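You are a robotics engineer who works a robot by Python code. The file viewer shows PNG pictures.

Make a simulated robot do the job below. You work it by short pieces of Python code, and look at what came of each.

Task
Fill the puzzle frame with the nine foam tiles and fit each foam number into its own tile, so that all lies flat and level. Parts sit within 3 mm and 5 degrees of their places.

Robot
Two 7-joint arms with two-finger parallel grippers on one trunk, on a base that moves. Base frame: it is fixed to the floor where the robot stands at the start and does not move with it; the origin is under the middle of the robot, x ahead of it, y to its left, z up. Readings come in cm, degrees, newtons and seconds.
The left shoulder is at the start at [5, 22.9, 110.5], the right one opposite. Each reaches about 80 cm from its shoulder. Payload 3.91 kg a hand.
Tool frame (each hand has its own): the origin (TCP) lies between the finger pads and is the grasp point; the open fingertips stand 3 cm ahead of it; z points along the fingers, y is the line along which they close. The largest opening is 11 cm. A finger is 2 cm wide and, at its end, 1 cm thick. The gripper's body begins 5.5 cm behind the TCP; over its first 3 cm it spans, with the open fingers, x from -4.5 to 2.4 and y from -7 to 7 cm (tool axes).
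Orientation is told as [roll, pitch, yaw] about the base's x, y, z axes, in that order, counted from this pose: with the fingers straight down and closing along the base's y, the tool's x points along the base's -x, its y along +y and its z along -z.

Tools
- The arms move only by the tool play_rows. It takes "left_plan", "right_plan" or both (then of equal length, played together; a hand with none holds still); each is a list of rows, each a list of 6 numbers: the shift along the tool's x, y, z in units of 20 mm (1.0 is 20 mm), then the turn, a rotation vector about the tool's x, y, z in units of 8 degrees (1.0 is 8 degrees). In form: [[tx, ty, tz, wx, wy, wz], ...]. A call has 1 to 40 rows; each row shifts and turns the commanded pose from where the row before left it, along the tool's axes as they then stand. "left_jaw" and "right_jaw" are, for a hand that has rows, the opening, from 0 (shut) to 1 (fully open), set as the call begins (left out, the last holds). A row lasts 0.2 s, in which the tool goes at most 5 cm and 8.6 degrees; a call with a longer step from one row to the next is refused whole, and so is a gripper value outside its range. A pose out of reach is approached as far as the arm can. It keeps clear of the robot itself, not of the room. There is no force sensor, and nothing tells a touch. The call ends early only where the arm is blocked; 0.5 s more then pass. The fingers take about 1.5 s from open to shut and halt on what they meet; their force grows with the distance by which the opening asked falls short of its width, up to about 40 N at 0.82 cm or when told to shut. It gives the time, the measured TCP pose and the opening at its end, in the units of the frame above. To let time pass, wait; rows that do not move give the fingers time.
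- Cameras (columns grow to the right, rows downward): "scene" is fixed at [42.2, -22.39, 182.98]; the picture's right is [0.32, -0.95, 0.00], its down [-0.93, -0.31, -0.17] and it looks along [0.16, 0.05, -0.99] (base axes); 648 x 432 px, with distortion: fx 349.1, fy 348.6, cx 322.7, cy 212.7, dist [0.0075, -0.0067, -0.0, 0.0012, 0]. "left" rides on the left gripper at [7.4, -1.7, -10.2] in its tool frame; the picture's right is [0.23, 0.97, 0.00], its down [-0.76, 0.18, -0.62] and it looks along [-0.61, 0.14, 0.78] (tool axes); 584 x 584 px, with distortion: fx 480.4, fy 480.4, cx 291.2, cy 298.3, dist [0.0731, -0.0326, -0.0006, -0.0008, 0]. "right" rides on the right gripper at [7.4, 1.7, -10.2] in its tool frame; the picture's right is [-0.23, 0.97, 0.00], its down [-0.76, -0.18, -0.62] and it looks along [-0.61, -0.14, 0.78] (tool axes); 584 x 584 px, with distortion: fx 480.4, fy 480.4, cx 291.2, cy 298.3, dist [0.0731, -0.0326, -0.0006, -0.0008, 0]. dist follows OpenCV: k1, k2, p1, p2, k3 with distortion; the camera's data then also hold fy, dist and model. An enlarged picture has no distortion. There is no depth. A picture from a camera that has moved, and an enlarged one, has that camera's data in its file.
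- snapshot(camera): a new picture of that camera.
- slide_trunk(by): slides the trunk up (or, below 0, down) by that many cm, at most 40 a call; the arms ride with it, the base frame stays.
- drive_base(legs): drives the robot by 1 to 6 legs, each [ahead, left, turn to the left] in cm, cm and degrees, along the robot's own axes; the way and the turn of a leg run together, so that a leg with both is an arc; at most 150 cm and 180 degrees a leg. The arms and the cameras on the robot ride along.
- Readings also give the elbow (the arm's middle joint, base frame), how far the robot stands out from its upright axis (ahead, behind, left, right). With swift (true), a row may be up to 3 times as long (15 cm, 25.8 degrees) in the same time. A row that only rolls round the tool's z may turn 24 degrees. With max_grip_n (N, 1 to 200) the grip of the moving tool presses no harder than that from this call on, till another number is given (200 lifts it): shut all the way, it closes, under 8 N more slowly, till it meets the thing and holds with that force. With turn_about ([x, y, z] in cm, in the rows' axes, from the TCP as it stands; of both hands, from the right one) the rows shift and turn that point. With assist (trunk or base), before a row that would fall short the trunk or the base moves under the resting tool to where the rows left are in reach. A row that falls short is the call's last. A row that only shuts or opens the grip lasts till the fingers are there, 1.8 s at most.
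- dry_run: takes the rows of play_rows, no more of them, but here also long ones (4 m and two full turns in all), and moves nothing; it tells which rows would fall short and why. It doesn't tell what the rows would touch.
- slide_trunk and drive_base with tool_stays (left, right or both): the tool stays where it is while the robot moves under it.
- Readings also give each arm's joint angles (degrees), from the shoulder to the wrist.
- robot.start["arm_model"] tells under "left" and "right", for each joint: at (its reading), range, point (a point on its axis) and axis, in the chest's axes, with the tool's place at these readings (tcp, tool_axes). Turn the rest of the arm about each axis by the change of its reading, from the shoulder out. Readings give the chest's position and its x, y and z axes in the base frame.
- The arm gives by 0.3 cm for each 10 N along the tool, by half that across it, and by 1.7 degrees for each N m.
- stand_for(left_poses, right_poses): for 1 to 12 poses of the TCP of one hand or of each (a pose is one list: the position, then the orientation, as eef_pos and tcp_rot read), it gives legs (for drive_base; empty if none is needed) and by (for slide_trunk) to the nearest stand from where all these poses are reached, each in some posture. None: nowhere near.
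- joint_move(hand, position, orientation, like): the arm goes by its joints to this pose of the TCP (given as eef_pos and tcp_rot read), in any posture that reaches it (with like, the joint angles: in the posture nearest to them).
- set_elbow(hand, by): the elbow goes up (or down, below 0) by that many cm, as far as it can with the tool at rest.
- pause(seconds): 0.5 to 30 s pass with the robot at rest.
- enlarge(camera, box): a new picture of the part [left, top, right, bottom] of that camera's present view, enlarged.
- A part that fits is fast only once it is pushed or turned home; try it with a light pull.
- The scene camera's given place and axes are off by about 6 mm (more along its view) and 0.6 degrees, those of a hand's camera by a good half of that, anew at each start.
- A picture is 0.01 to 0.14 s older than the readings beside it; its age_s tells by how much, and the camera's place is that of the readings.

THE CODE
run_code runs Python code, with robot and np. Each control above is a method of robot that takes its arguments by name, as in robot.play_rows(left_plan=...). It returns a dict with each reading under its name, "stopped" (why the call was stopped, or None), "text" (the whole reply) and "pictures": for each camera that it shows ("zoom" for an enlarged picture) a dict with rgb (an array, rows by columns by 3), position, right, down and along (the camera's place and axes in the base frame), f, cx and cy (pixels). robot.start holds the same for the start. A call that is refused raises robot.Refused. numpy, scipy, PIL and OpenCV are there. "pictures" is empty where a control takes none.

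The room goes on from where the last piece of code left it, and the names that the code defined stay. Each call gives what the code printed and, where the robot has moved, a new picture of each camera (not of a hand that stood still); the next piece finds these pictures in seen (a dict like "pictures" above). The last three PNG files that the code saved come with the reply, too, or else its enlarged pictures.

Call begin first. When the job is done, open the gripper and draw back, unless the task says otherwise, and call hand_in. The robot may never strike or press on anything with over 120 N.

Request:
begin()

```text
The code runs in /workdir/runs/start0.
time_s: 0.0
left_eef_pos: [47.33, 4.12, 103.46]
left_tcp_rot: [0.0, -0.1, 0.0]
left_width: 10.99
left_joint angles: [101.7, 18.3, -84.3, 84.9, -79.7, 100.2, -111.9]
left_elbow: [34.41, 30.76, 117.03]
right_eef_pos: [33.79, -34.22, 108.41]
right_tcp_rot: [0.1, 0.0, 0.0]
right_width: 11.01
right_joint angles: [-5.8, 117.3, 24.7, 117.2, -57.8, 92.2, -144.7]
right_elbow: [8.4, -49.94, 125.42]
trunk travel left (down, up): [-32.5, 17.8]
robot x, y, heading: [0.05, -0.35, 0.2]
stands out: [51.7, 29.5, 36.9, 57.4]
chest position: [-0.05, -0.03, 110.5]
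chest axes: [[1.0, 0.0, 0.0], [0.0, 1.0, 0.0], [0.0, 0.0, 1.0]]
at 0 s; pictures: scene, right, left
```

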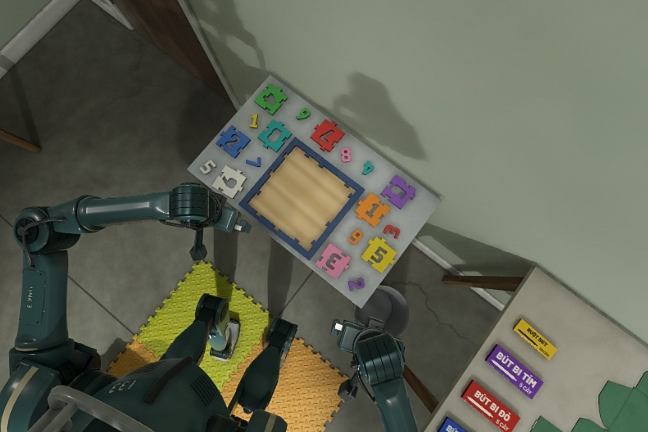

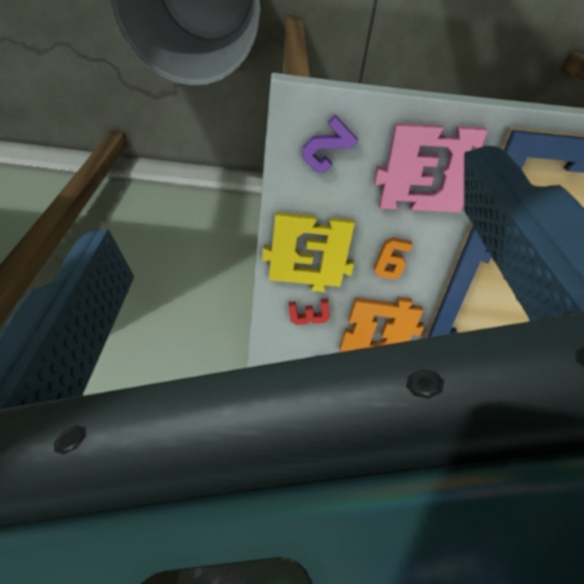

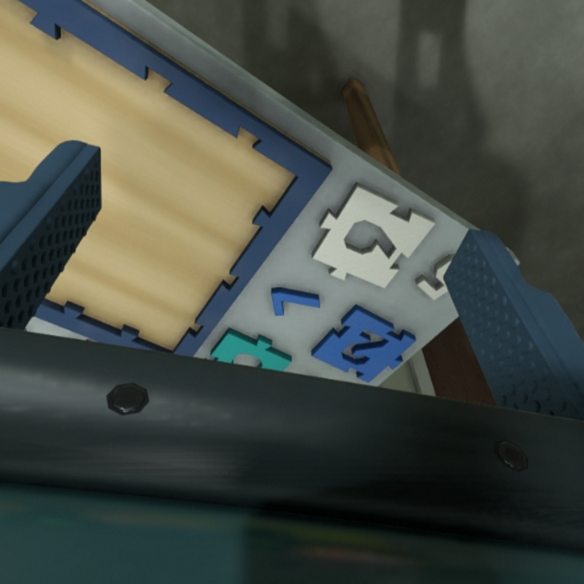

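```python
import time
print(robot.start.keys())
print(robot.start['text'] if 'text' in robot.start else '')
print(robot.start['arm_model'])
for k,v in robot.start['pictures'].items():
    print(k,{a:(b if a!='rgb' else b.shape) for a,b in v.items()})
r=robot.enlarge(camera='scene',box=[180,60,450,320])
print(r['text'])
print({a:(b if a!='rgb' else b.shape) for a,b in r['pictures']['zoom'].items()})
```

```text
dict_keys(['stopped', 'text', 'time_s', 'left_eef_pos', 'left_tcp_rot', 'left_width', 'left_joint angles', 'left_elbow', 'right_eef_pos', 'right_tcp_rot', 'right_width', 'right_joint angles', 'right_elbow', 'trunk travel left (down, up)', 'robot x, y, heading', 'stands out', 'chest position', 'chest axes', 'pictures', 'arm_model'])
time_s: 0.0
left_eef_pos: [47.33, 4.12, 103.46]
left_tcp_rot: [0.0, -0.1, 0.0]
left_width: 10.99
left_joint angles: [101.7, 18.3, -84.3, 84.9, -79.7, 100.2, -111.9]
left_elbow: [34.41, 30.76, 117.03]
right_eef_pos: [33.79, -34.22, 108.41]
right_tcp_rot: [0.1, 0.0, 0.0]
right_width: 11.01
right_joint angles: [-5.8, 117.3, 24.7, 117.2, -57.8, 92.2, -144.7]
right_elbow: [8.4, -49.94, 125.42]
trunk travel left (down, up): [-32.5, 17.8]
robot x, y, heading: [0.05, -0.35, 0.2]
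stands out: [51.7, 29.5, 36.9, 57.4]
chest position: [-0.05, -0.03, 110.5]
chest axes: [[1.0, 0.0, 0.0], [0.0, 1.0, 0.0], [0.0, 0.0, 1.0]]
{'left': {'at': [101.66, 18.28, -84.28, 84.87, -79.71, 100.19, -111.92], 'range': [[-66.0, 170.0], [-23.0, 147.0], [-147.0, 147.0], [2.0, 144.0], [-164.0, 164.0], [-115.0, 115.0], [-172.0, 172.0]], 'point': [[5.0, 16.46, 0.0], [5.0, 22.9, 0.0], [13.65, 25.82, 1.78], [34.4, 30.73, 6.27], [39.73, 22.76, 8.32], [47.22, 4.14, 11.94], [47.23, 4.14, 6.44]], 'axis': [[0.0, -1.0, 0.0], [-0.202, 0.0, 0.9794], [-0.93, -0.3136, -0.1918], [0.2317, -0.0947, -0.9682], [-0.3674, 0.913, -0.1772], [0.9276, 0.3735, 0.0009], [-0.001, 0.0, 1.0]], 'slides': [False, False, False, False, False, False, False], 'tcp': [47.24, 4.14, -7.06], 'tool_axes': [[-1.0, -0.0002, -0.001], [-0.0002, 1.0, 0.0], [0.001, 0.0, -1.0]]}, 'right': {'at': [-5.84, 117.27, 24.72, 117.17, -57.82, 92.19, -144.73], 'range': [[-66.0, 170.0], [-23.0, 147.0], [-147.0, 147.0], [2.0, 144.0], [-164.0, 164.0], [-115.0, 115.0], [-172.0, 172.0]], 'point': [[5.0, -16.46, 0.0], [5.0, -22.9, 0.0], [5.43, -31.17, 4.24], [8.33, -50.07, 14.69], [17.11, -45.94, 16.12], [33.76, -34.19, 16.91], [33.76, -34.19, 11.41]], 'axis': [[0.0, -1.0, 0.0], [-0.9948, 0.0, 0.1017], [0.0466, -0.8888, 0.4559], [-0.3338, 0.4163, 0.8457], [0.8163, 0.5763, 0.0386], [-0.5768, 0.8169, -0.0001], [0.0004, 0.0002, -1.0]], 'slides': [False, False, False, False, False, False, False], 'tcp': [33.77, -34.18, -2.09], 'tool_axes': [[-1.0, 0.0007, -0.0004], [0.0007, 1.0, 0.0002], [0.0004, 0.0002, -1.0]]}}
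scene {'position': array([ 42.2 , -22.39, 182.98]), 'right': array([ 0.3191, -0.9477,  0.    ]), 'down': array([-0.9344, -0.3147, -0.1673]), 'along': array([ 0.1585,  0.0534, -0.9859]), 'f': 349.1, 'cx': 322.7, 'cy': 212.7, 'fy': 348.6, 'dist': array([ 0.0075, -0.0067, -0.    ,  0.0012,  0.    ]), 'model': 'radial', 'age_s': 0.036, 'rgb': (432, 648, 3)}
right {'position': array([ 26.48, -32.49, 118.59]), 'right': array([ 2.287e-01,  9.735e-01, -8.000e-04]), 'down': array([ 0.7612, -0.1783,  0.6234]), 'along': array([ 0.6068, -0.1433, -0.7819]), 'f': 480.4, 'cx': 291.2, 'cy': 298.3, 'fy': 480.4, 'dist': array([ 0.0731, -0.0326, -0.0006, -0.0008,  0.    ]), 'model': 'radial', 'age_s': 0.027, 'rgb': (584, 584, 3)}
left {'position': array([ 39.91,   2.38, 113.51]), 'right': array([-2.262e-01,  9.741e-01,  7.000e-04]), 'down': array([0.761 , 0.1762, 0.6244]), 'along': array([ 0.6081,  0.1418, -0.7811]), 'f': 480.4, 'cx': 291.2, 'cy': 298.3, 'fy': 480.4, 'dist': array([ 0.0731, -0.0326, -0.0006, -0.0008,  0.    ]), 'model': 'radial', 'age_s': 0.048, 'rgb': (584, 584, 3)}
1.68 times; it has an f, cx and cy of its own
{'position': array([ 42.2 , -22.39, 182.98]), 'right': array([ 0.3191, -0.9477,  0.    ]), 'down': array([-0.9344, -0.3147, -0.1673]), 'along': array([ 0.1585,  0.0534, -0.9859]), 'f': 585.4, 'cx': 337.1, 'cy': 256.1, 'age_s': 0.036, 'rgb': (436, 648, 3)}
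at 0 s; pictures: 002_zoom.png
```

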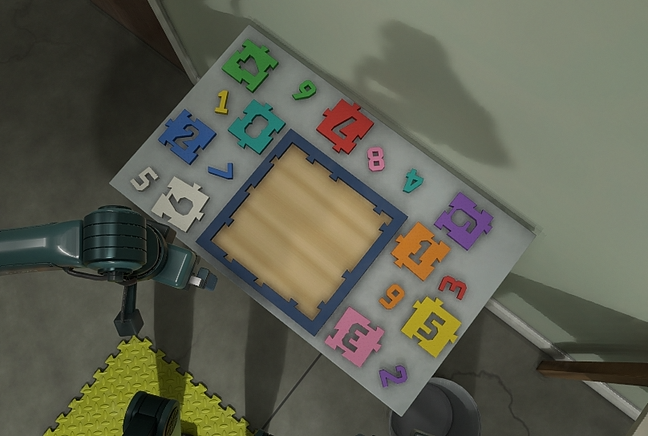

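```python
Z={}
for n,b in dict(a=[185,120,293,205],b=[235,70,343,160],c=[300,110,420,215]).items():
    r=robot.enlarge(camera='scene',box=b); Z[n]=r['pictures']['zoom']; print(r['text'])
```

```text
5.13 times; it has an f, cx and cy of its own
4.85 times; it has an f, cx and cy of its own
4.15 times; it has an f, cx and cy of its own
at 0 s; pictures: 003_zoom.png, 004_zoom.png, 005_zoom.png
```

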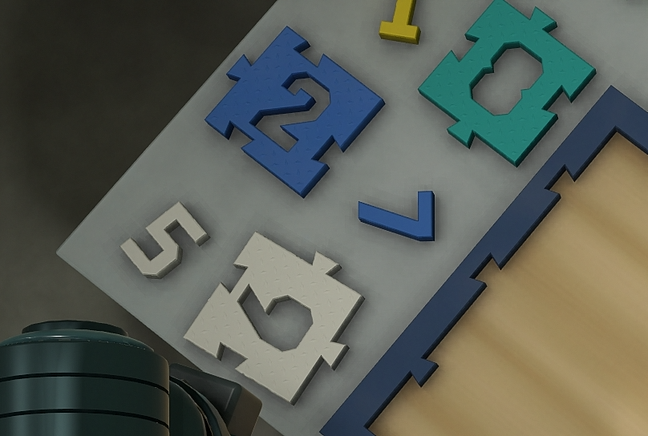

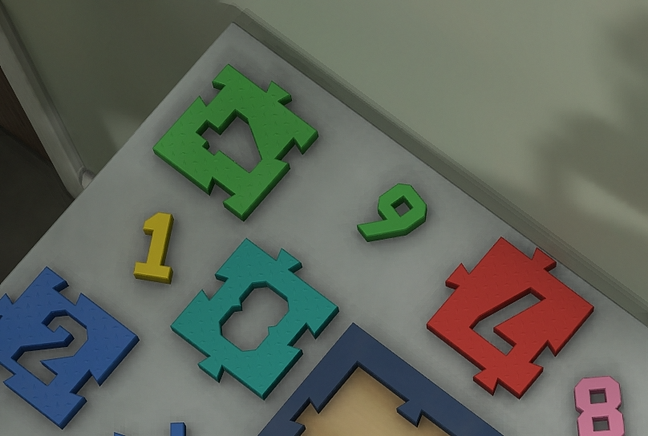

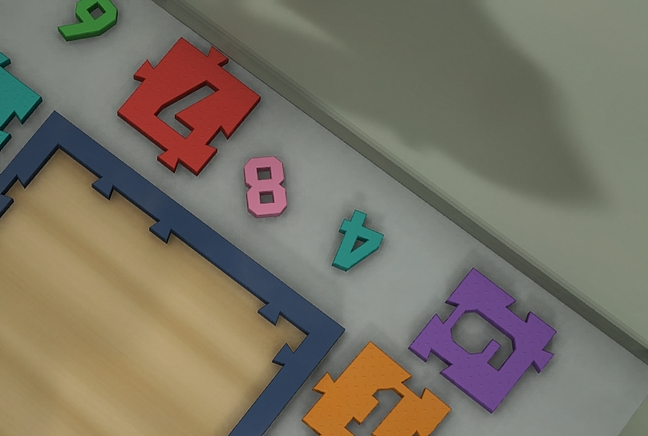

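```python
for n,b in dict(d=[310,170,430,250],e=[300,220,420,310],f=[232,130,372,266]).items():
    r=robot.enlarge(camera='scene',box=b); Z[n]=r['pictures']['zoom']; print(r['text'])
```

```text
5.41 times; it has an f, cx and cy of its own
4.84 times; it has an f, cx and cy of its own
3.20 times; it has an f, cx and cy of its own
at 0 s; pictures: 006_zoom.png, 007_zoom.png, 008_zoom.png
```

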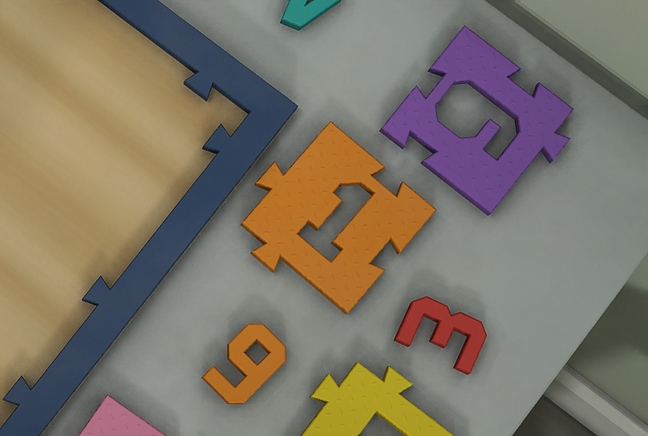

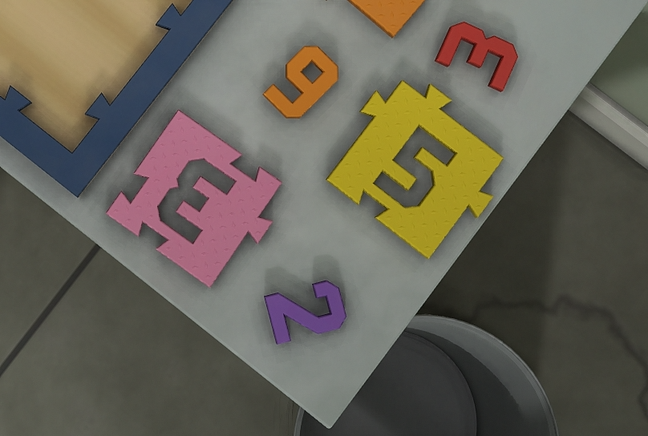

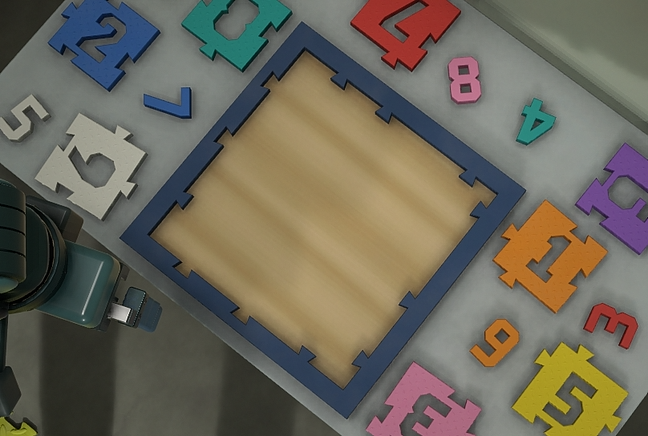

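```python
import cv2, pickle, os
from scipy.spatial.transform import Rotation as Rot
from PIL import Image
np.set_printoptions(precision=3,suppress=True,linewidth=160)
R0=np.diag([-1.,1,-1])
def rpy2R(r): return Rot.from_euler('xyz',r,degrees=True).as_matrix()@R0
def R2rpy(R): return Rot.from_matrix(R@R0).as_euler('xyz',degrees=True)
def camR(c):
    M=np.array([c['right'],c['down'],c['along']]).T
    u,s,vt=np.linalg.svd(M); return u@vt
def Kof(c): return np.array([[c['f'],0,c['cx']],[0,c.get('fy',c['f']),c['cy']],[0,0,1.]])
def Dof(c): return np.array(c['dist'],float) if 'dist' in c else np.zeros(5)
def rays(c,px):
    px=np.array(px,float).reshape(-1,1,2)
    n=cv2.undistortPoints(px,Kof(c),Dof(c)).reshape(-1,2)
    return np.c_[n,np.ones(len(n))]@camR(c).T
def unproj(c,px,z):
    d=rays(c,px); p=np.array(c['position'])
    return p+d*((z-p[2])/d[:,2:3])
def proj(c,P):
    P=np.array(P,float).reshape(-1,3)
    q=(P-c['position'])@camR(c)
    x=q[:,0]/q[:,2]; y=q[:,1]/q[:,2]
    k1,k2,p1,p2,k3=Dof(c); r2=x*x+y*y; rad=1+k1*r2+k2*r2*r2+k3*r2**3
    xd=x*rad+2*p1*x*y+p2*(r2+2*x*x); yd=y*rad+p1*(r2+2*y*y)+2*p2*x*y
    return np.c_[c['f']*xd+c['cx'],c.get('fy',c['f'])*yd+c['cy']]
def tri(obs):
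    A=np.zeros((3,3));b=np.zeros(3)
    for c,px in obs:
        d=rays(c,px)[0]; d/=np.linalg.norm(d); M=np.eye(3)-np.outer(d,d); A+=M;b+=M@c['position']
    P=np.linalg.solve(A,b)
    return P,[np.round(proj(c,P)[0]-px,1) for c,px in obs]
S=robot.start['pictures']
print(tri([(Z['f'],(121,238)),(S['left'],(333,167))]))
print(tri([(Z['e'],(80,196)),(S['right'],(511,131))]))
print(tri([(Z['e'],(330,428)),(S['right'],(272,73))]))
print(tri([(Z['a'],(363,295)),(S['left'],(312,256))]))
for h in (75,):
  print(unproj(Z['f'],[(121,238),(303,22),(526,190),(348,418)],h))
  print(unproj(S['scene'],[(188,169),(272,75),(441,200),(362,308)],h))
```

```text
(array([53.301,  8.373, 79.78 ]), [array([-2.9, -2.4]), array([-3.8, -3. ])])
(array([ 44.337, -17.933,  78.604]), [array([ 5.8, -1.8]), array([ 4.1, -3.4])])
(array([ 35.833, -36.312,  77.974]), [array([-1. , -0.2]), array([-0.7,  0.3])])
(array([61.981,  9.211, 78.661]), [array([-2.7, -1.8]), array([-1.9, -1.2])])
[[ 53.685   9.44   75.   ]
 [ 80.501  -0.104  75.   ]
 [ 71.015 -26.848  75.   ]
 [ 44.216 -17.418  75.   ]]
[[ 59.259  28.934  75.   ]
 [ 98.654  14.623  75.   ]
 [ 75.309 -50.566  75.   ]
 [ 35.833 -36.944  75.   ]]
at 0 s; pictures: none, as the robot has not moved
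```

```python
r=robot.enlarge(camera='scene',box=[60,200,420,432])
print(unproj(S['scene'],[(213,296),(290,323)],20), unproj(S['scene'],[(213,296),(290,323)],0))
for nm,px in dict(green4=(271,98),teal8=(275,135),blue2=(233,141),white6=(229,181),red7=(327,135),purple9=(398,191),orange1=(373,210),yellow5=(379,254),pink3=(334,260)).items():
    print(nm,unproj(S['scene'],[px],79))
L=[[*unproj(S['scene'],[px],79)[0],0,0,-20] for px in [(271,98),(229,181),(327,135),(302,197)]]
Rr=[[*unproj(S['scene'],[px],79)[0],0,0,-20] for px in [(398,191),(356,284),(327,135),(302,197)]]
print(robot.stand_for(left_poses=L,right_poses=Rr)['text'])
```

```text
[[ 15.985  21.479  20.   ]
 [ 16.017 -15.685  20.   ]] [[ 12.768  26.862   0.   ]
 [ 12.804 -14.862   0.   ]]
green4 [[88.947 10.817 79.   ]]
teal8 [[77.618  5.348 79.   ]]
blue2 [[71.557 17.137 79.   ]]
white6 [[59.103 13.654 79.   ]]
red7 [[ 82.823 -10.126  79.   ]]
purple9 [[ 72.62  -36.377  79.   ]]
orange1 [[ 64.557 -30.905  79.   ]]
yellow5 [[ 52.469 -36.508  79.   ]]
pink3 [[ 46.539 -24.446  79.   ]]
legs: [[30.0, 7.5, 0.0], [0.0, 0.0, -15.0]]
by: -20.0
at 0 s; pictures: scene, 009_zoom.png
```

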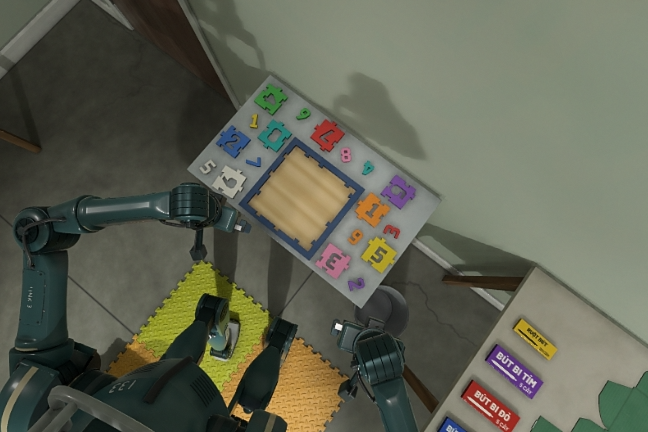

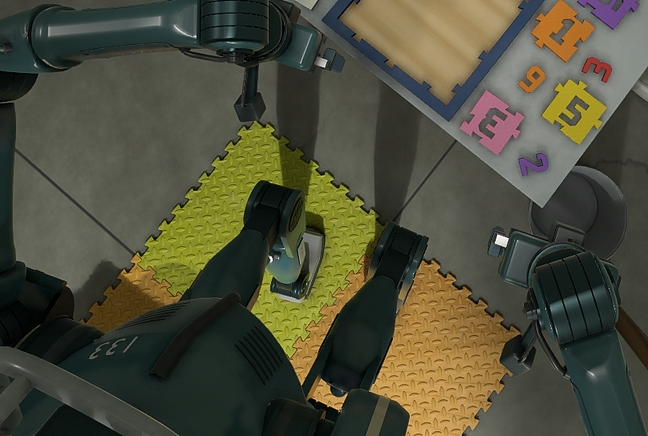

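```python
TH=np.radians(-19.6)
def uv2xy(q,th=None):
    th=TH if th is None else th
    q=np.array(q,float); c,s=np.cos(th),np.sin(th)
    return np.stack([c*q[...,0]-s*q[...,1],s*q[...,0]+c*q[...,1]],-1)
def xy2uv(q): return uv2xy(q,-TH)
def rectify(c,z,u0,u1,v0,v1,res=0.05,mask=False):
    # top view: image up = +u, image right = -v
    us=np.arange(u1,u0,-res); vs=np.arange(v1,v0,-res)
    U,V=np.meshgrid(us,vs,indexing='ij')
    XY=uv2xy(np.stack([U,V],-1)).reshape(-1,2)
    p=proj(c,np.c_[XY,np.full(len(XY),z)]).reshape(len(us),len(vs),2).astype(np.float32)
    im=cv2.remap(c['rgb'],p[...,0],p[...,1],cv2.INTER_CUBIC)
    if mask:
        H,W=c['rgb'].shape[:2]
        return im,np.minimum(np.minimum(p[...,0],W-1-p[...,0]),np.minimum(p[...,1],H-1-p[...,1]))
    return im
def mosaic(cs,z,u0,u1,v0,v1,res=0.05):
    out=None
    for c in cs:
        im,m=rectify(c,z,u0,u1,v0,v1,res,True)
        if out is None: out=np.zeros_like(im); best=np.zeros(m.shape)
        k=m>best; out[k]=im[k]; best[k]=m[k]
    return out
def save(im,name): Image.fromarray(im).save(name)
def scene_tiles(boxes=None):
    cs=[]
    for x in range(180,440,84):
        for y in range(68,310,58):
            cs.append(robot.enlarge(camera='scene',box=[x,y,x+108,y+72])['pictures']['zoom'])
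    return cs
t=time.time(); SC0=scene_tiles(); print(time.time()-t,len(SC0),SC0[0]['f'],SC0[0]['rgb'].shape)
m=mosaic(SC0,79,43,88,-23,48); save(m,'top.png'); print(m.shape)
pickle.dump(SC0,open('SC0.pkl','wb'))
```

```text
15.18052077293396 20 2095.0 (436, 648, 3)
(900, 1420, 3)
at 0 s; pictures: top.png
```

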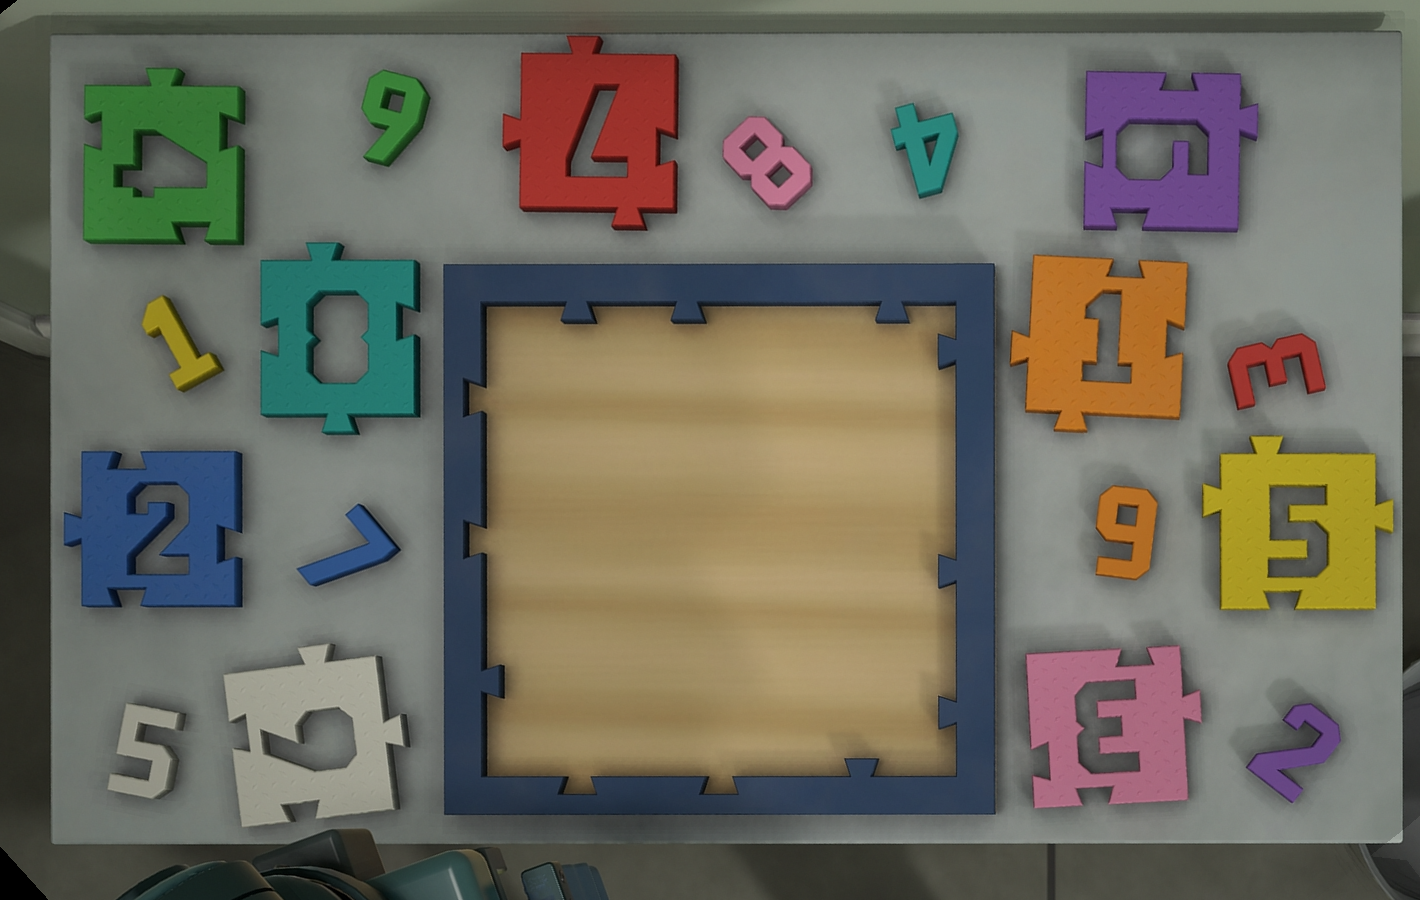

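```python
r=robot.drive_base(legs=[[0,0,-19.6],[10,13,0]]); print(r['text'])
```

```text
time_s: 3.0
left_eef_pos: [59.5, -3.04, 103.47]
left_tcp_rot: [0.0, -0.2, -19.4]
left_width: 10.99
left_joint angles: [101.6, 18.3, -84.3, 84.9, -79.7, 100.2, -111.9]
left_elbow: [56.18, 26.47, 116.95]
right_eef_pos: [34.08, -34.81, 108.4]
right_tcp_rot: [0.0, 0.1, -19.6]
right_width: 11.01
right_joint angles: [-5.9, 117.3, 24.7, 117.2, -57.8, 92.2, -144.7]
right_elbow: [4.89, -41.25, 125.26]
trunk travel left (down, up): [-32.5, 17.8]
robot x, y, heading: [13.91, 8.86, -19.6]
stands out: [51.7, 29.5, 36.9, 57.5]
chest position: [13.56, 8.75, 110.54]
chest axes: [[0.9425, -0.3343, 0.0004], [0.3343, 0.9425, 0.0005], [-0.0005, -0.0004, 1.0]]
at 3 s; pictures: scene, right, left
```

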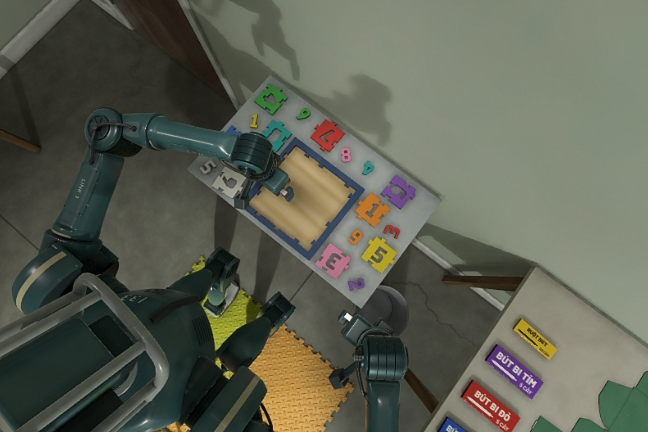

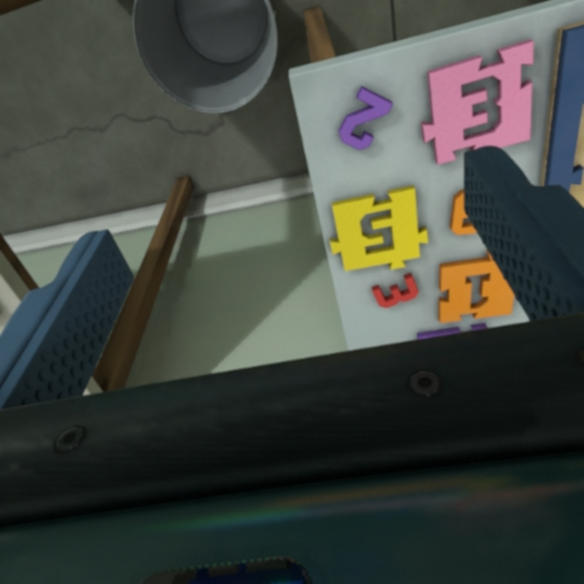

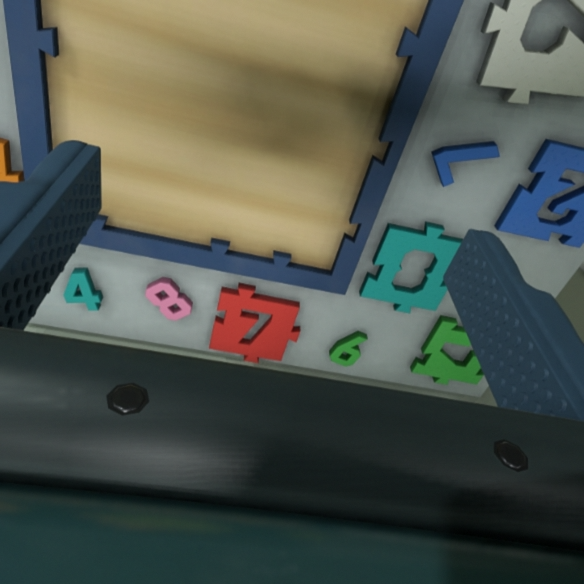

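```python
ST={}
def upd(r):
    for k,v in r.items():
        if k not in('pictures','text'): ST[k]=v
    return r
def pose(h): return np.array(ST[h+'_eef_pos'],float),rpy2R(ST[h+'_tcp_rot'])
r=upd(robot.drive_base(legs=[[14,0,0]])); print(r['text'])
def Rdown(yaw_uv,pitch=0,roll=0):
    # yaw counted from the table's u axis
    return Rot.from_euler('z',np.degrees(TH)+yaw_uv,degrees=True).as_matrix()@Rot.from_euler('xy',[roll,pitch],degrees=True).as_matrix()@R0
def P3(u,v,z): return np.r_[uv2xy([u,v]),z]
def uvz(p): return np.r_[xy2uv(p[:2]),p[2]]
def rows_between(p0,Ra,p1,Rb,step=3.0,astep=7.5,nmin=1):
    rv=Rot.from_matrix(Ra.T@Rb).as_rotvec()
    n=max(nmin,int(np.ceil(np.linalg.norm(p1-p0)/step)),int(np.ceil(np.degrees(np.linalg.norm(rv))/astep)))
    rows=[];R=Ra.copy()
    for i in range(n):
        rows.append([*(R.T@(p1-p0)/n/2.0),*(np.degrees(rv)/n/8)])
        R=R@Rot.from_rotvec(rv/n).as_matrix()
    return [[float(x) for x in row] for row in rows]
print(uvz(pose('left')[0]),uvz(pose('right')[0]))
```

```text
time_s: 4.5
left_eef_pos: [72.7, -7.75, 103.44]
left_tcp_rot: [0.0, -0.1, -19.4]
left_width: 10.99
left_joint angles: [101.7, 18.3, -84.3, 84.9, -79.7, 100.2, -111.9]
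left_elbow: [69.5, 21.6, 116.79]
right_eef_pos: [47.26, -39.28, 108.36]
right_tcp_rot: [0.0, 0.1, -19.6]
right_width: 11.01
right_joint angles: [-5.8, 117.3, 24.7, 117.2, -57.8, 92.2, -144.7]
right_elbow: [17.86, -45.73, 125.17]
trunk travel left (down, up): [-32.5, 17.8]
robot x, y, heading: [26.6, 4.21, -19.5]
stands out: [51.8, 29.5, 36.9, 57.4]
chest position: [26.87, 4.14, 110.61]
chest axes: [[0.9425, -0.3341, -0.0004], [0.3341, 0.9425, 0.0], [0.0004, -0.0002, 1.0]]
[ 71.087  17.086 103.44 ] [ 57.698 -21.151 108.36 ]
at 5 s; pictures: scene, right, left
```

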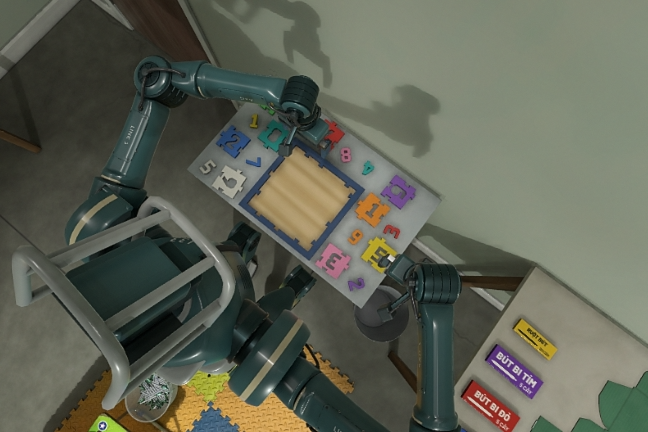

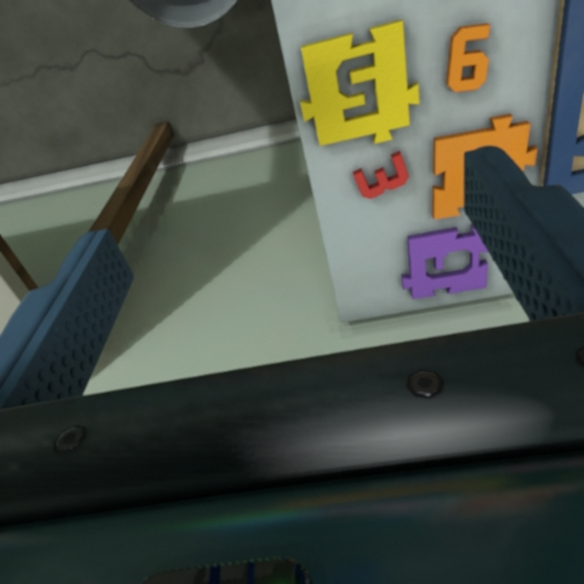

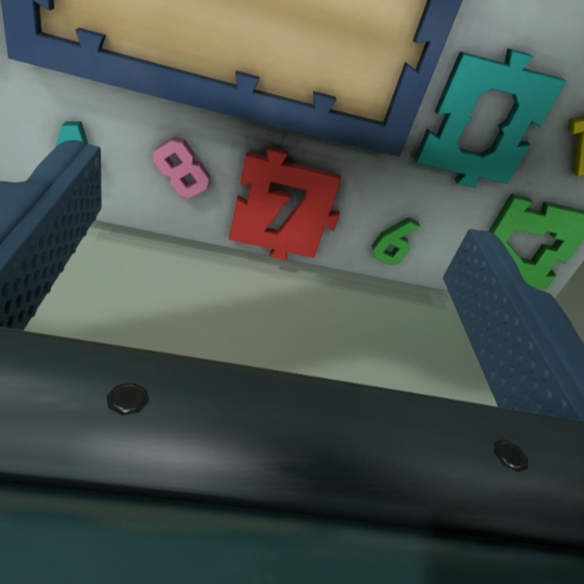

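```python
def px2uv(x,y): return np.array([88-y*0.05,48-x*0.05])
TILE0={4:(164,163,-90),8:(340,338,0),2:(161,528,0),9:(311,741,-84),7:(599,132,180),6:(1163,151,-90),1:(1107,337,-3),5:(1298,531,0),3:(1108,727,183)}
NUM0={1:(180,345),2:(1295,750),3:(1276,370),4:(925,150),5:(147,750),6:(1126,532),7:(350,545),8:(768,163),9:(395,117)}
def grid(ims,n):
    h,w=ims[0].shape[:2]; ims=list(ims)
    while len(ims)%n: ims.append(np.zeros_like(ims[0]))
    return np.vstack([np.hstack(ims[i:i+n]) for i in range(0,len(ims),n)])
ims=[]
for k in range(1,10):
    u,v=px2uv(*NUM0[k]); ims.append(mosaic(SC0,79,u-3.2,u+3.2,v-3.2,v+3.2,0.016)[:400,:400])
save(grid(ims,3),'nums.png')
ims=[]
for k in range(1,10):
    u,v=px2uv(*TILE0[k][:2]); ims.append(mosaic(SC0,79,u-5.5,u+5.5,v-5.5,v+5.5,0.025)[:440,:440])
save(grid(ims,3),'tiles.png')
```

```text
at 5 s; pictures: nums.png, tiles.png
```

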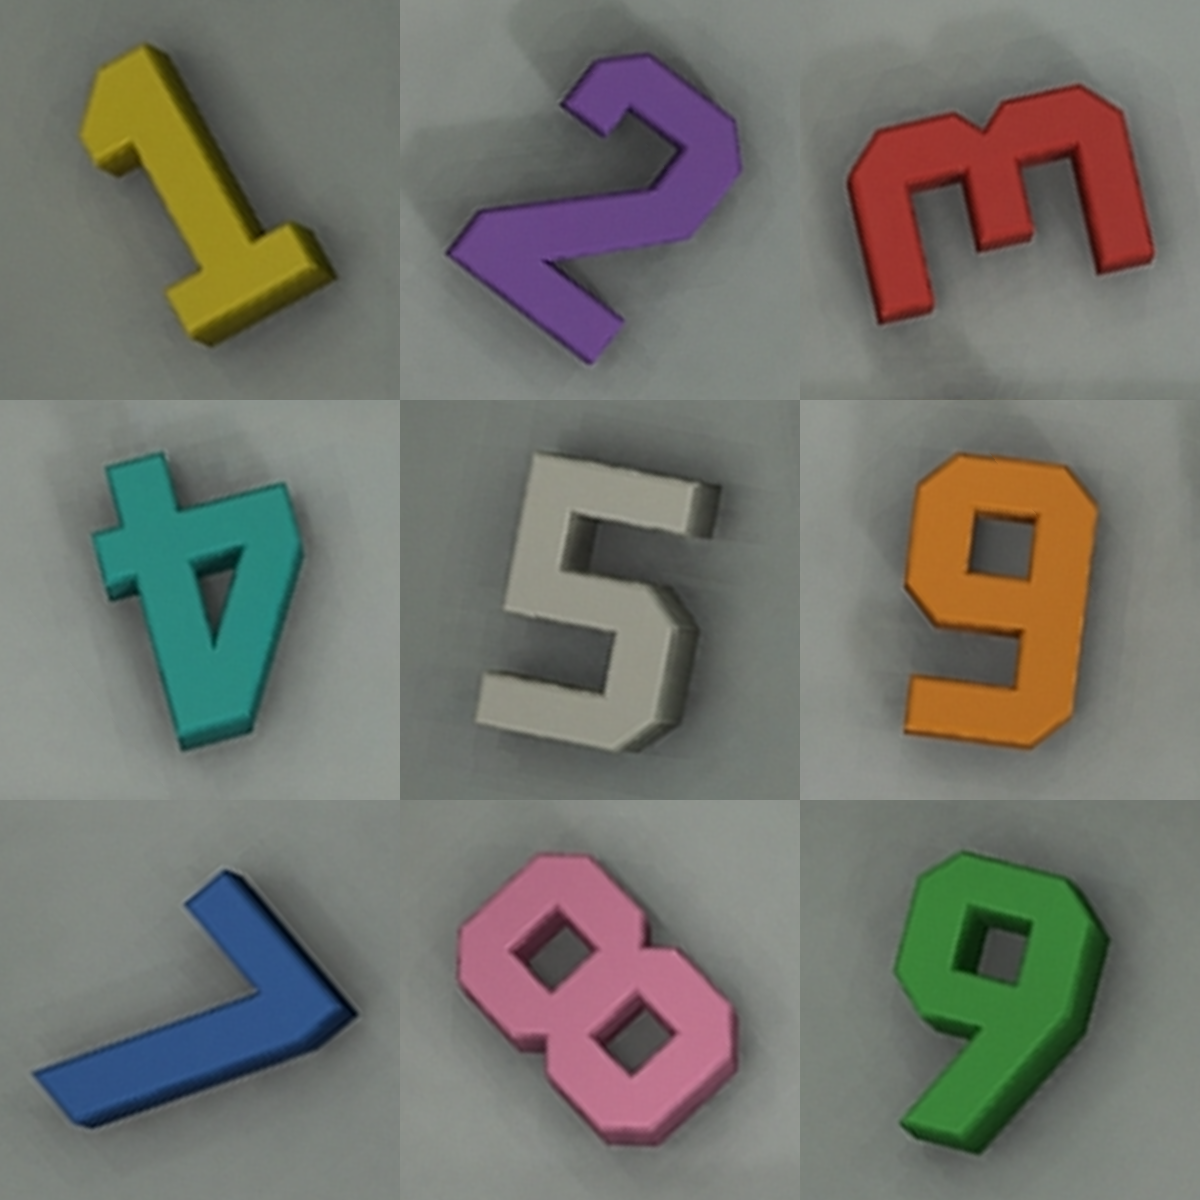

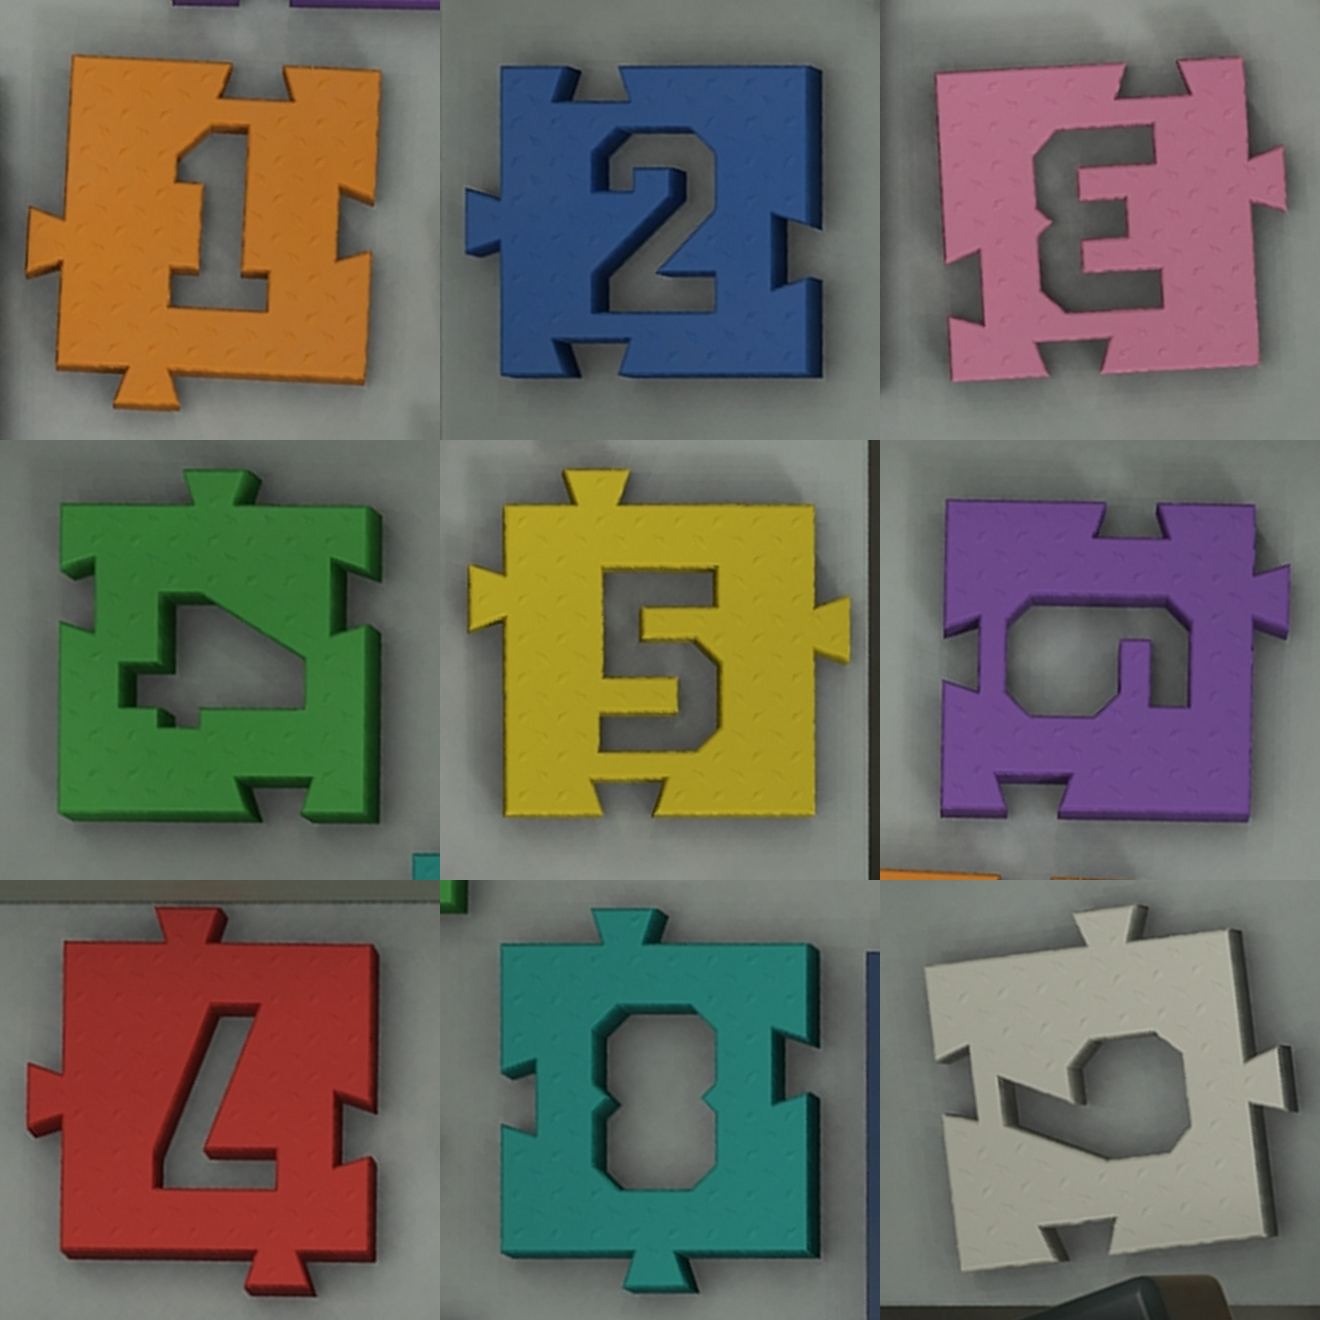

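```python
LOG=[]
def play(h,rows,jaw=None,**kw):
    a={h+'_plan':rows}
    if jaw is not None: a[h+'_jaw']=float(jaw)
    r=upd(robot.play_rows(**a,**kw))
    if r['stopped']: print('STOPPED',r['stopped'])
    LOG.append((h,{k:v for k,v in r.items() if k!='pictures'}))
    return r
def err(h,p,R):
    p1,R1=pose(h); return np.r_[uvz(p1)-uvz(p)],np.degrees(Rot.from_matrix(R1@R.T).as_rotvec())
def goto(h,p,R,jaw=None,step=3.0,astep=7.5,nmin=1,**kw):
    p0,Ra=pose(h)
    rows=rows_between(p0,Ra,p,R,step,astep,nmin)
    for i in range(0,len(rows),40):
        r=play(h,rows[i:i+40],jaw,**kw)
        if r['stopped']: break
    return r
p=P3(61.6,38,89);R=Rdown(0)
p0,Ra=pose('left')
print(robot.dry_run(left_plan=rows_between(p0,Ra,p,R))['text'])
r=goto('left',p,R); print(r['text']); print(err('left',p,R)); print(r['pictures'].keys())
z=robot.enlarge(camera='left',box=[140,0,440,300])['pictures']['zoom']; print(z['rgb'].shape,z['f'])
```

```text
every row is in reach
time_s: 7.0
left_eef_pos: [70.77, 15.21, 88.96]
left_tcp_rot: [0.0, -0.1, -19.5]
left_width: 10.99
left_joint angles: [86.2, 63.5, -91.1, 122.4, -93.9, 87.0, -121.1]
left_elbow: [62.96, 44.11, 109.74]
right_eef_pos: [47.21, -39.36, 108.46]
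right_tcp_rot: [0.0, 0.1, -19.6]
right_width: 11.01
right_joint angles: [-5.9, 117.1, 24.6, 117.4, -58.1, 91.9, -144.6]
right_elbow: [17.79, -45.99, 125.29]
left joints allow a turn about the tool's z of: [50.0, -290.0]
trunk travel left (down, up): [-32.5, 17.8]
robot x, y, heading: [27.24, 4.46, -19.4]
stands out: [42.4, 29.5, 55.9, 57.5]
chest position: [26.99, 4.14, 110.79]
chest axes: [[0.9425, -0.3342, -0.0001], [0.3342, 0.9425, 0.0], [0.0001, -0.0001, 1.0]]
(array([-0.033,  0.069, -0.04 ]), array([-0.033, -0.094,  0.1  ]))
dict_keys([])
(584, 584, 3) 941.4
at 7 s; pictures: scene, left, 038_zoom.png
```

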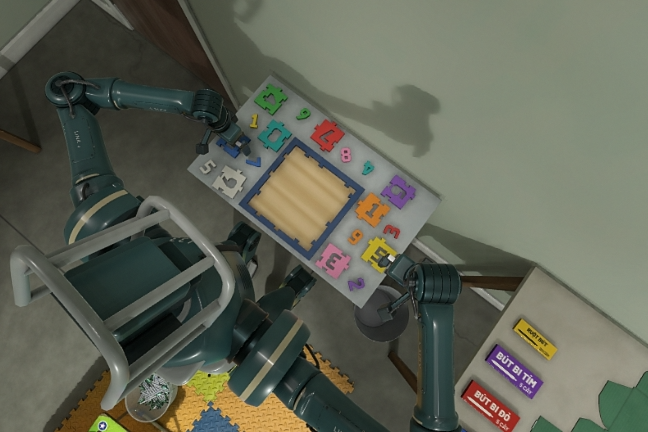

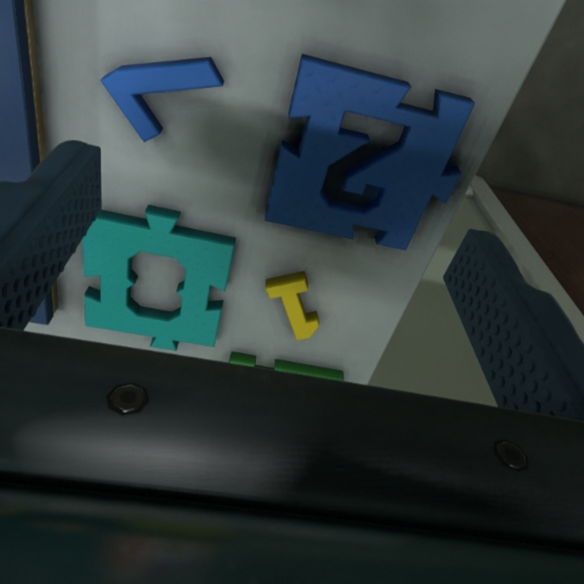

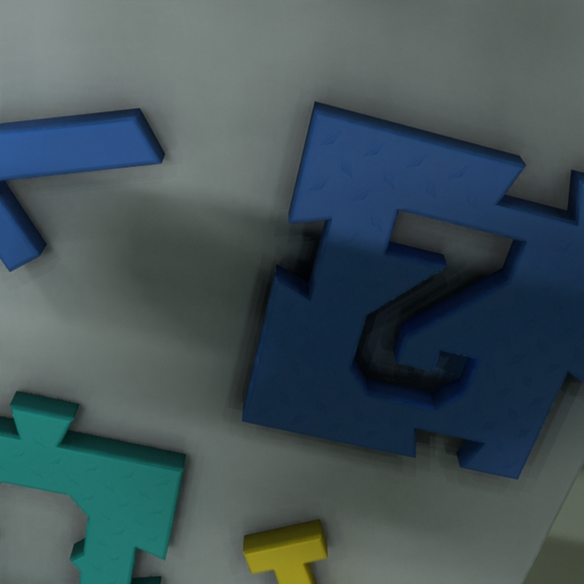

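```python
z=robot.enlarge(camera='left',box=[245,255,345,355])['pictures']['zoom']
z=robot.enlarge(camera='left',box=[385,70,485,170])['pictures']['zoom']
z=robot.enlarge(camera='left',box=[0,30,180,210])['pictures']['zoom']
```

```text
at 7 s; pictures: 040_zoom.png, 041_zoom.png, 042_zoom.png
```

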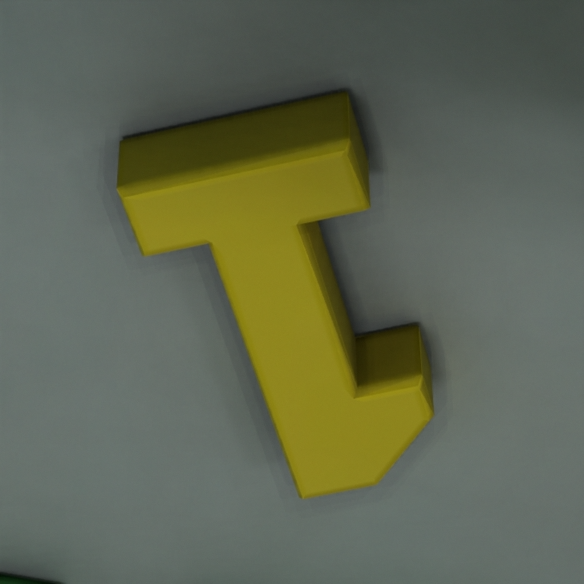

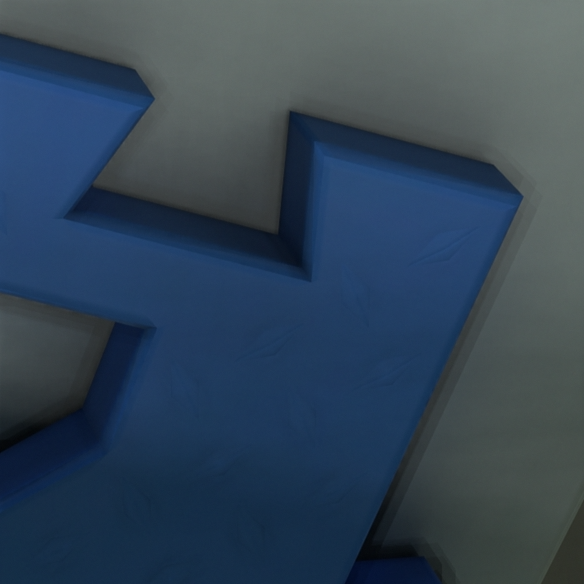

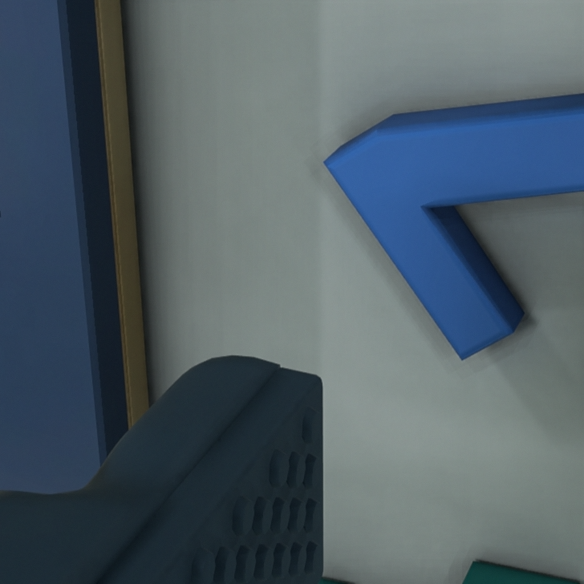

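```python
VIEWS=[]
BOX={'left':[[0,20,300,320],[284,70,584,370]],'right':[[0,70,300,370],[284,20,584,320]]}
def shoot(h,boxes=None,store=True):
    cs=[robot.enlarge(camera=h,box=[int(x) for x in b])['pictures']['zoom'] for b in (boxes or BOX[h])]
    v=dict(h=h,cs=cs,pose=pose(h),w=ST[h+'_width'])
    if store: VIEWS.append(v)
    return v
def yaw_of(h):
    R=pose(h)[1]; x=-R[:,0]; return np.degrees(np.arctan2(x[1],x[0])-TH)
def reach(h,p,R):
    p0,Ra=pose(h); t=robot.dry_run(**{h+'_plan':rows_between(p0,Ra,p,R)})['text']
    return t.startswith('every row'),t
def survey(h,lst):
    for u,v,z,yaw,*tl in lst:
        p=P3(u,v,z);R=Rdown(yaw)
        if tl: R=R@Rot.from_euler('xy',tl,degrees=True).as_matrix()
        ok,t=reach(h,p,R)
        if not ok: print((u,v,z,yaw),t); continue
        r=goto(h,p,R); e=err(h,p,R)
        print((u,v,z,yaw),e[0],e[1],ST[h+'_joint angles'],uvz(np.array(ST[h+'_elbow'])),ST['chest position'][2])
        if r['stopped']: break
        shoot(h)
shoot('left')
survey('left',[(51,37,90,0),(68,36,91,0),(76,37,90,0),(77,22,90,0),(68,19,92,0),(52,20,91,0),(56,26,96,-35)])
save(grid([c['rgb'][::2,::2] for v in VIEWS for c in v['cs']],4),'sv.png')
```

```text
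(51, 37, 90, 0) left hand would fall short: row 4 (row 4: joint 4 at its end (1 is at the shoulder); short by 0.4 cm and 0.0 degrees; the last pose is in reach with the trunk moved by -5.0 cm; with assist the robot looks for a place from which the rows are in reach)
(68, 36, 91, 0) [ 0.151 -0.056  0.19 ] [ 0.101  0.282 -0.2  ] [88.1, 52.6, -88.8, 107.5, -90.9, 90.2, -125.4] [ 49.322  59.131 110.29 ] 110.79
(76, 37, 90, 0) [-0.018 -0.093 -0.16 ] [-0.128 -0.06  -0.2  ] [86.8, 44.0, -88.6, 86.7, -92.2, 88.8, -137.6] [ 52.472  56.039 109.61 ] 110.79
(77, 22, 90, 0) [-0.071  0.054 -0.03 ] [ 0.283 -0.1    0.3  ] [88.6, 22.0, -90.4, 77.7, -91.2, 89.1, -124.1] [ 58.311  45.454 109.53 ] 110.45
(68, 19, 92, 0) [0.062 0.024 0.12 ] [-0.188  0.067 -0.2  ] [90.1, 25.4, -88.9, 99.1, -89.8, 91.1, -106.6] [ 57.836  47.355 110.38 ] 110.44
(52, 20, 91, 0) [-0.116  0.099 -0.03 ] [-0.288 -0.216  0.299] [88.6, 30.4, -90.2, 133.4, -91.8, 90.1, -76.8] [ 56.465  49.924 109.85 ] 110.53
(56, 26, 96, -35) [ 0.188 -0.133  0.01 ] [ 0.269  0.312 -0.4  ] [93.6, 43.2, -84.0, 130.0, -82.3, 94.9, -128.1] [ 52.814  55.884 112.51 ] 110.56
at 15 s; pictures: scene, left, sv.png
```

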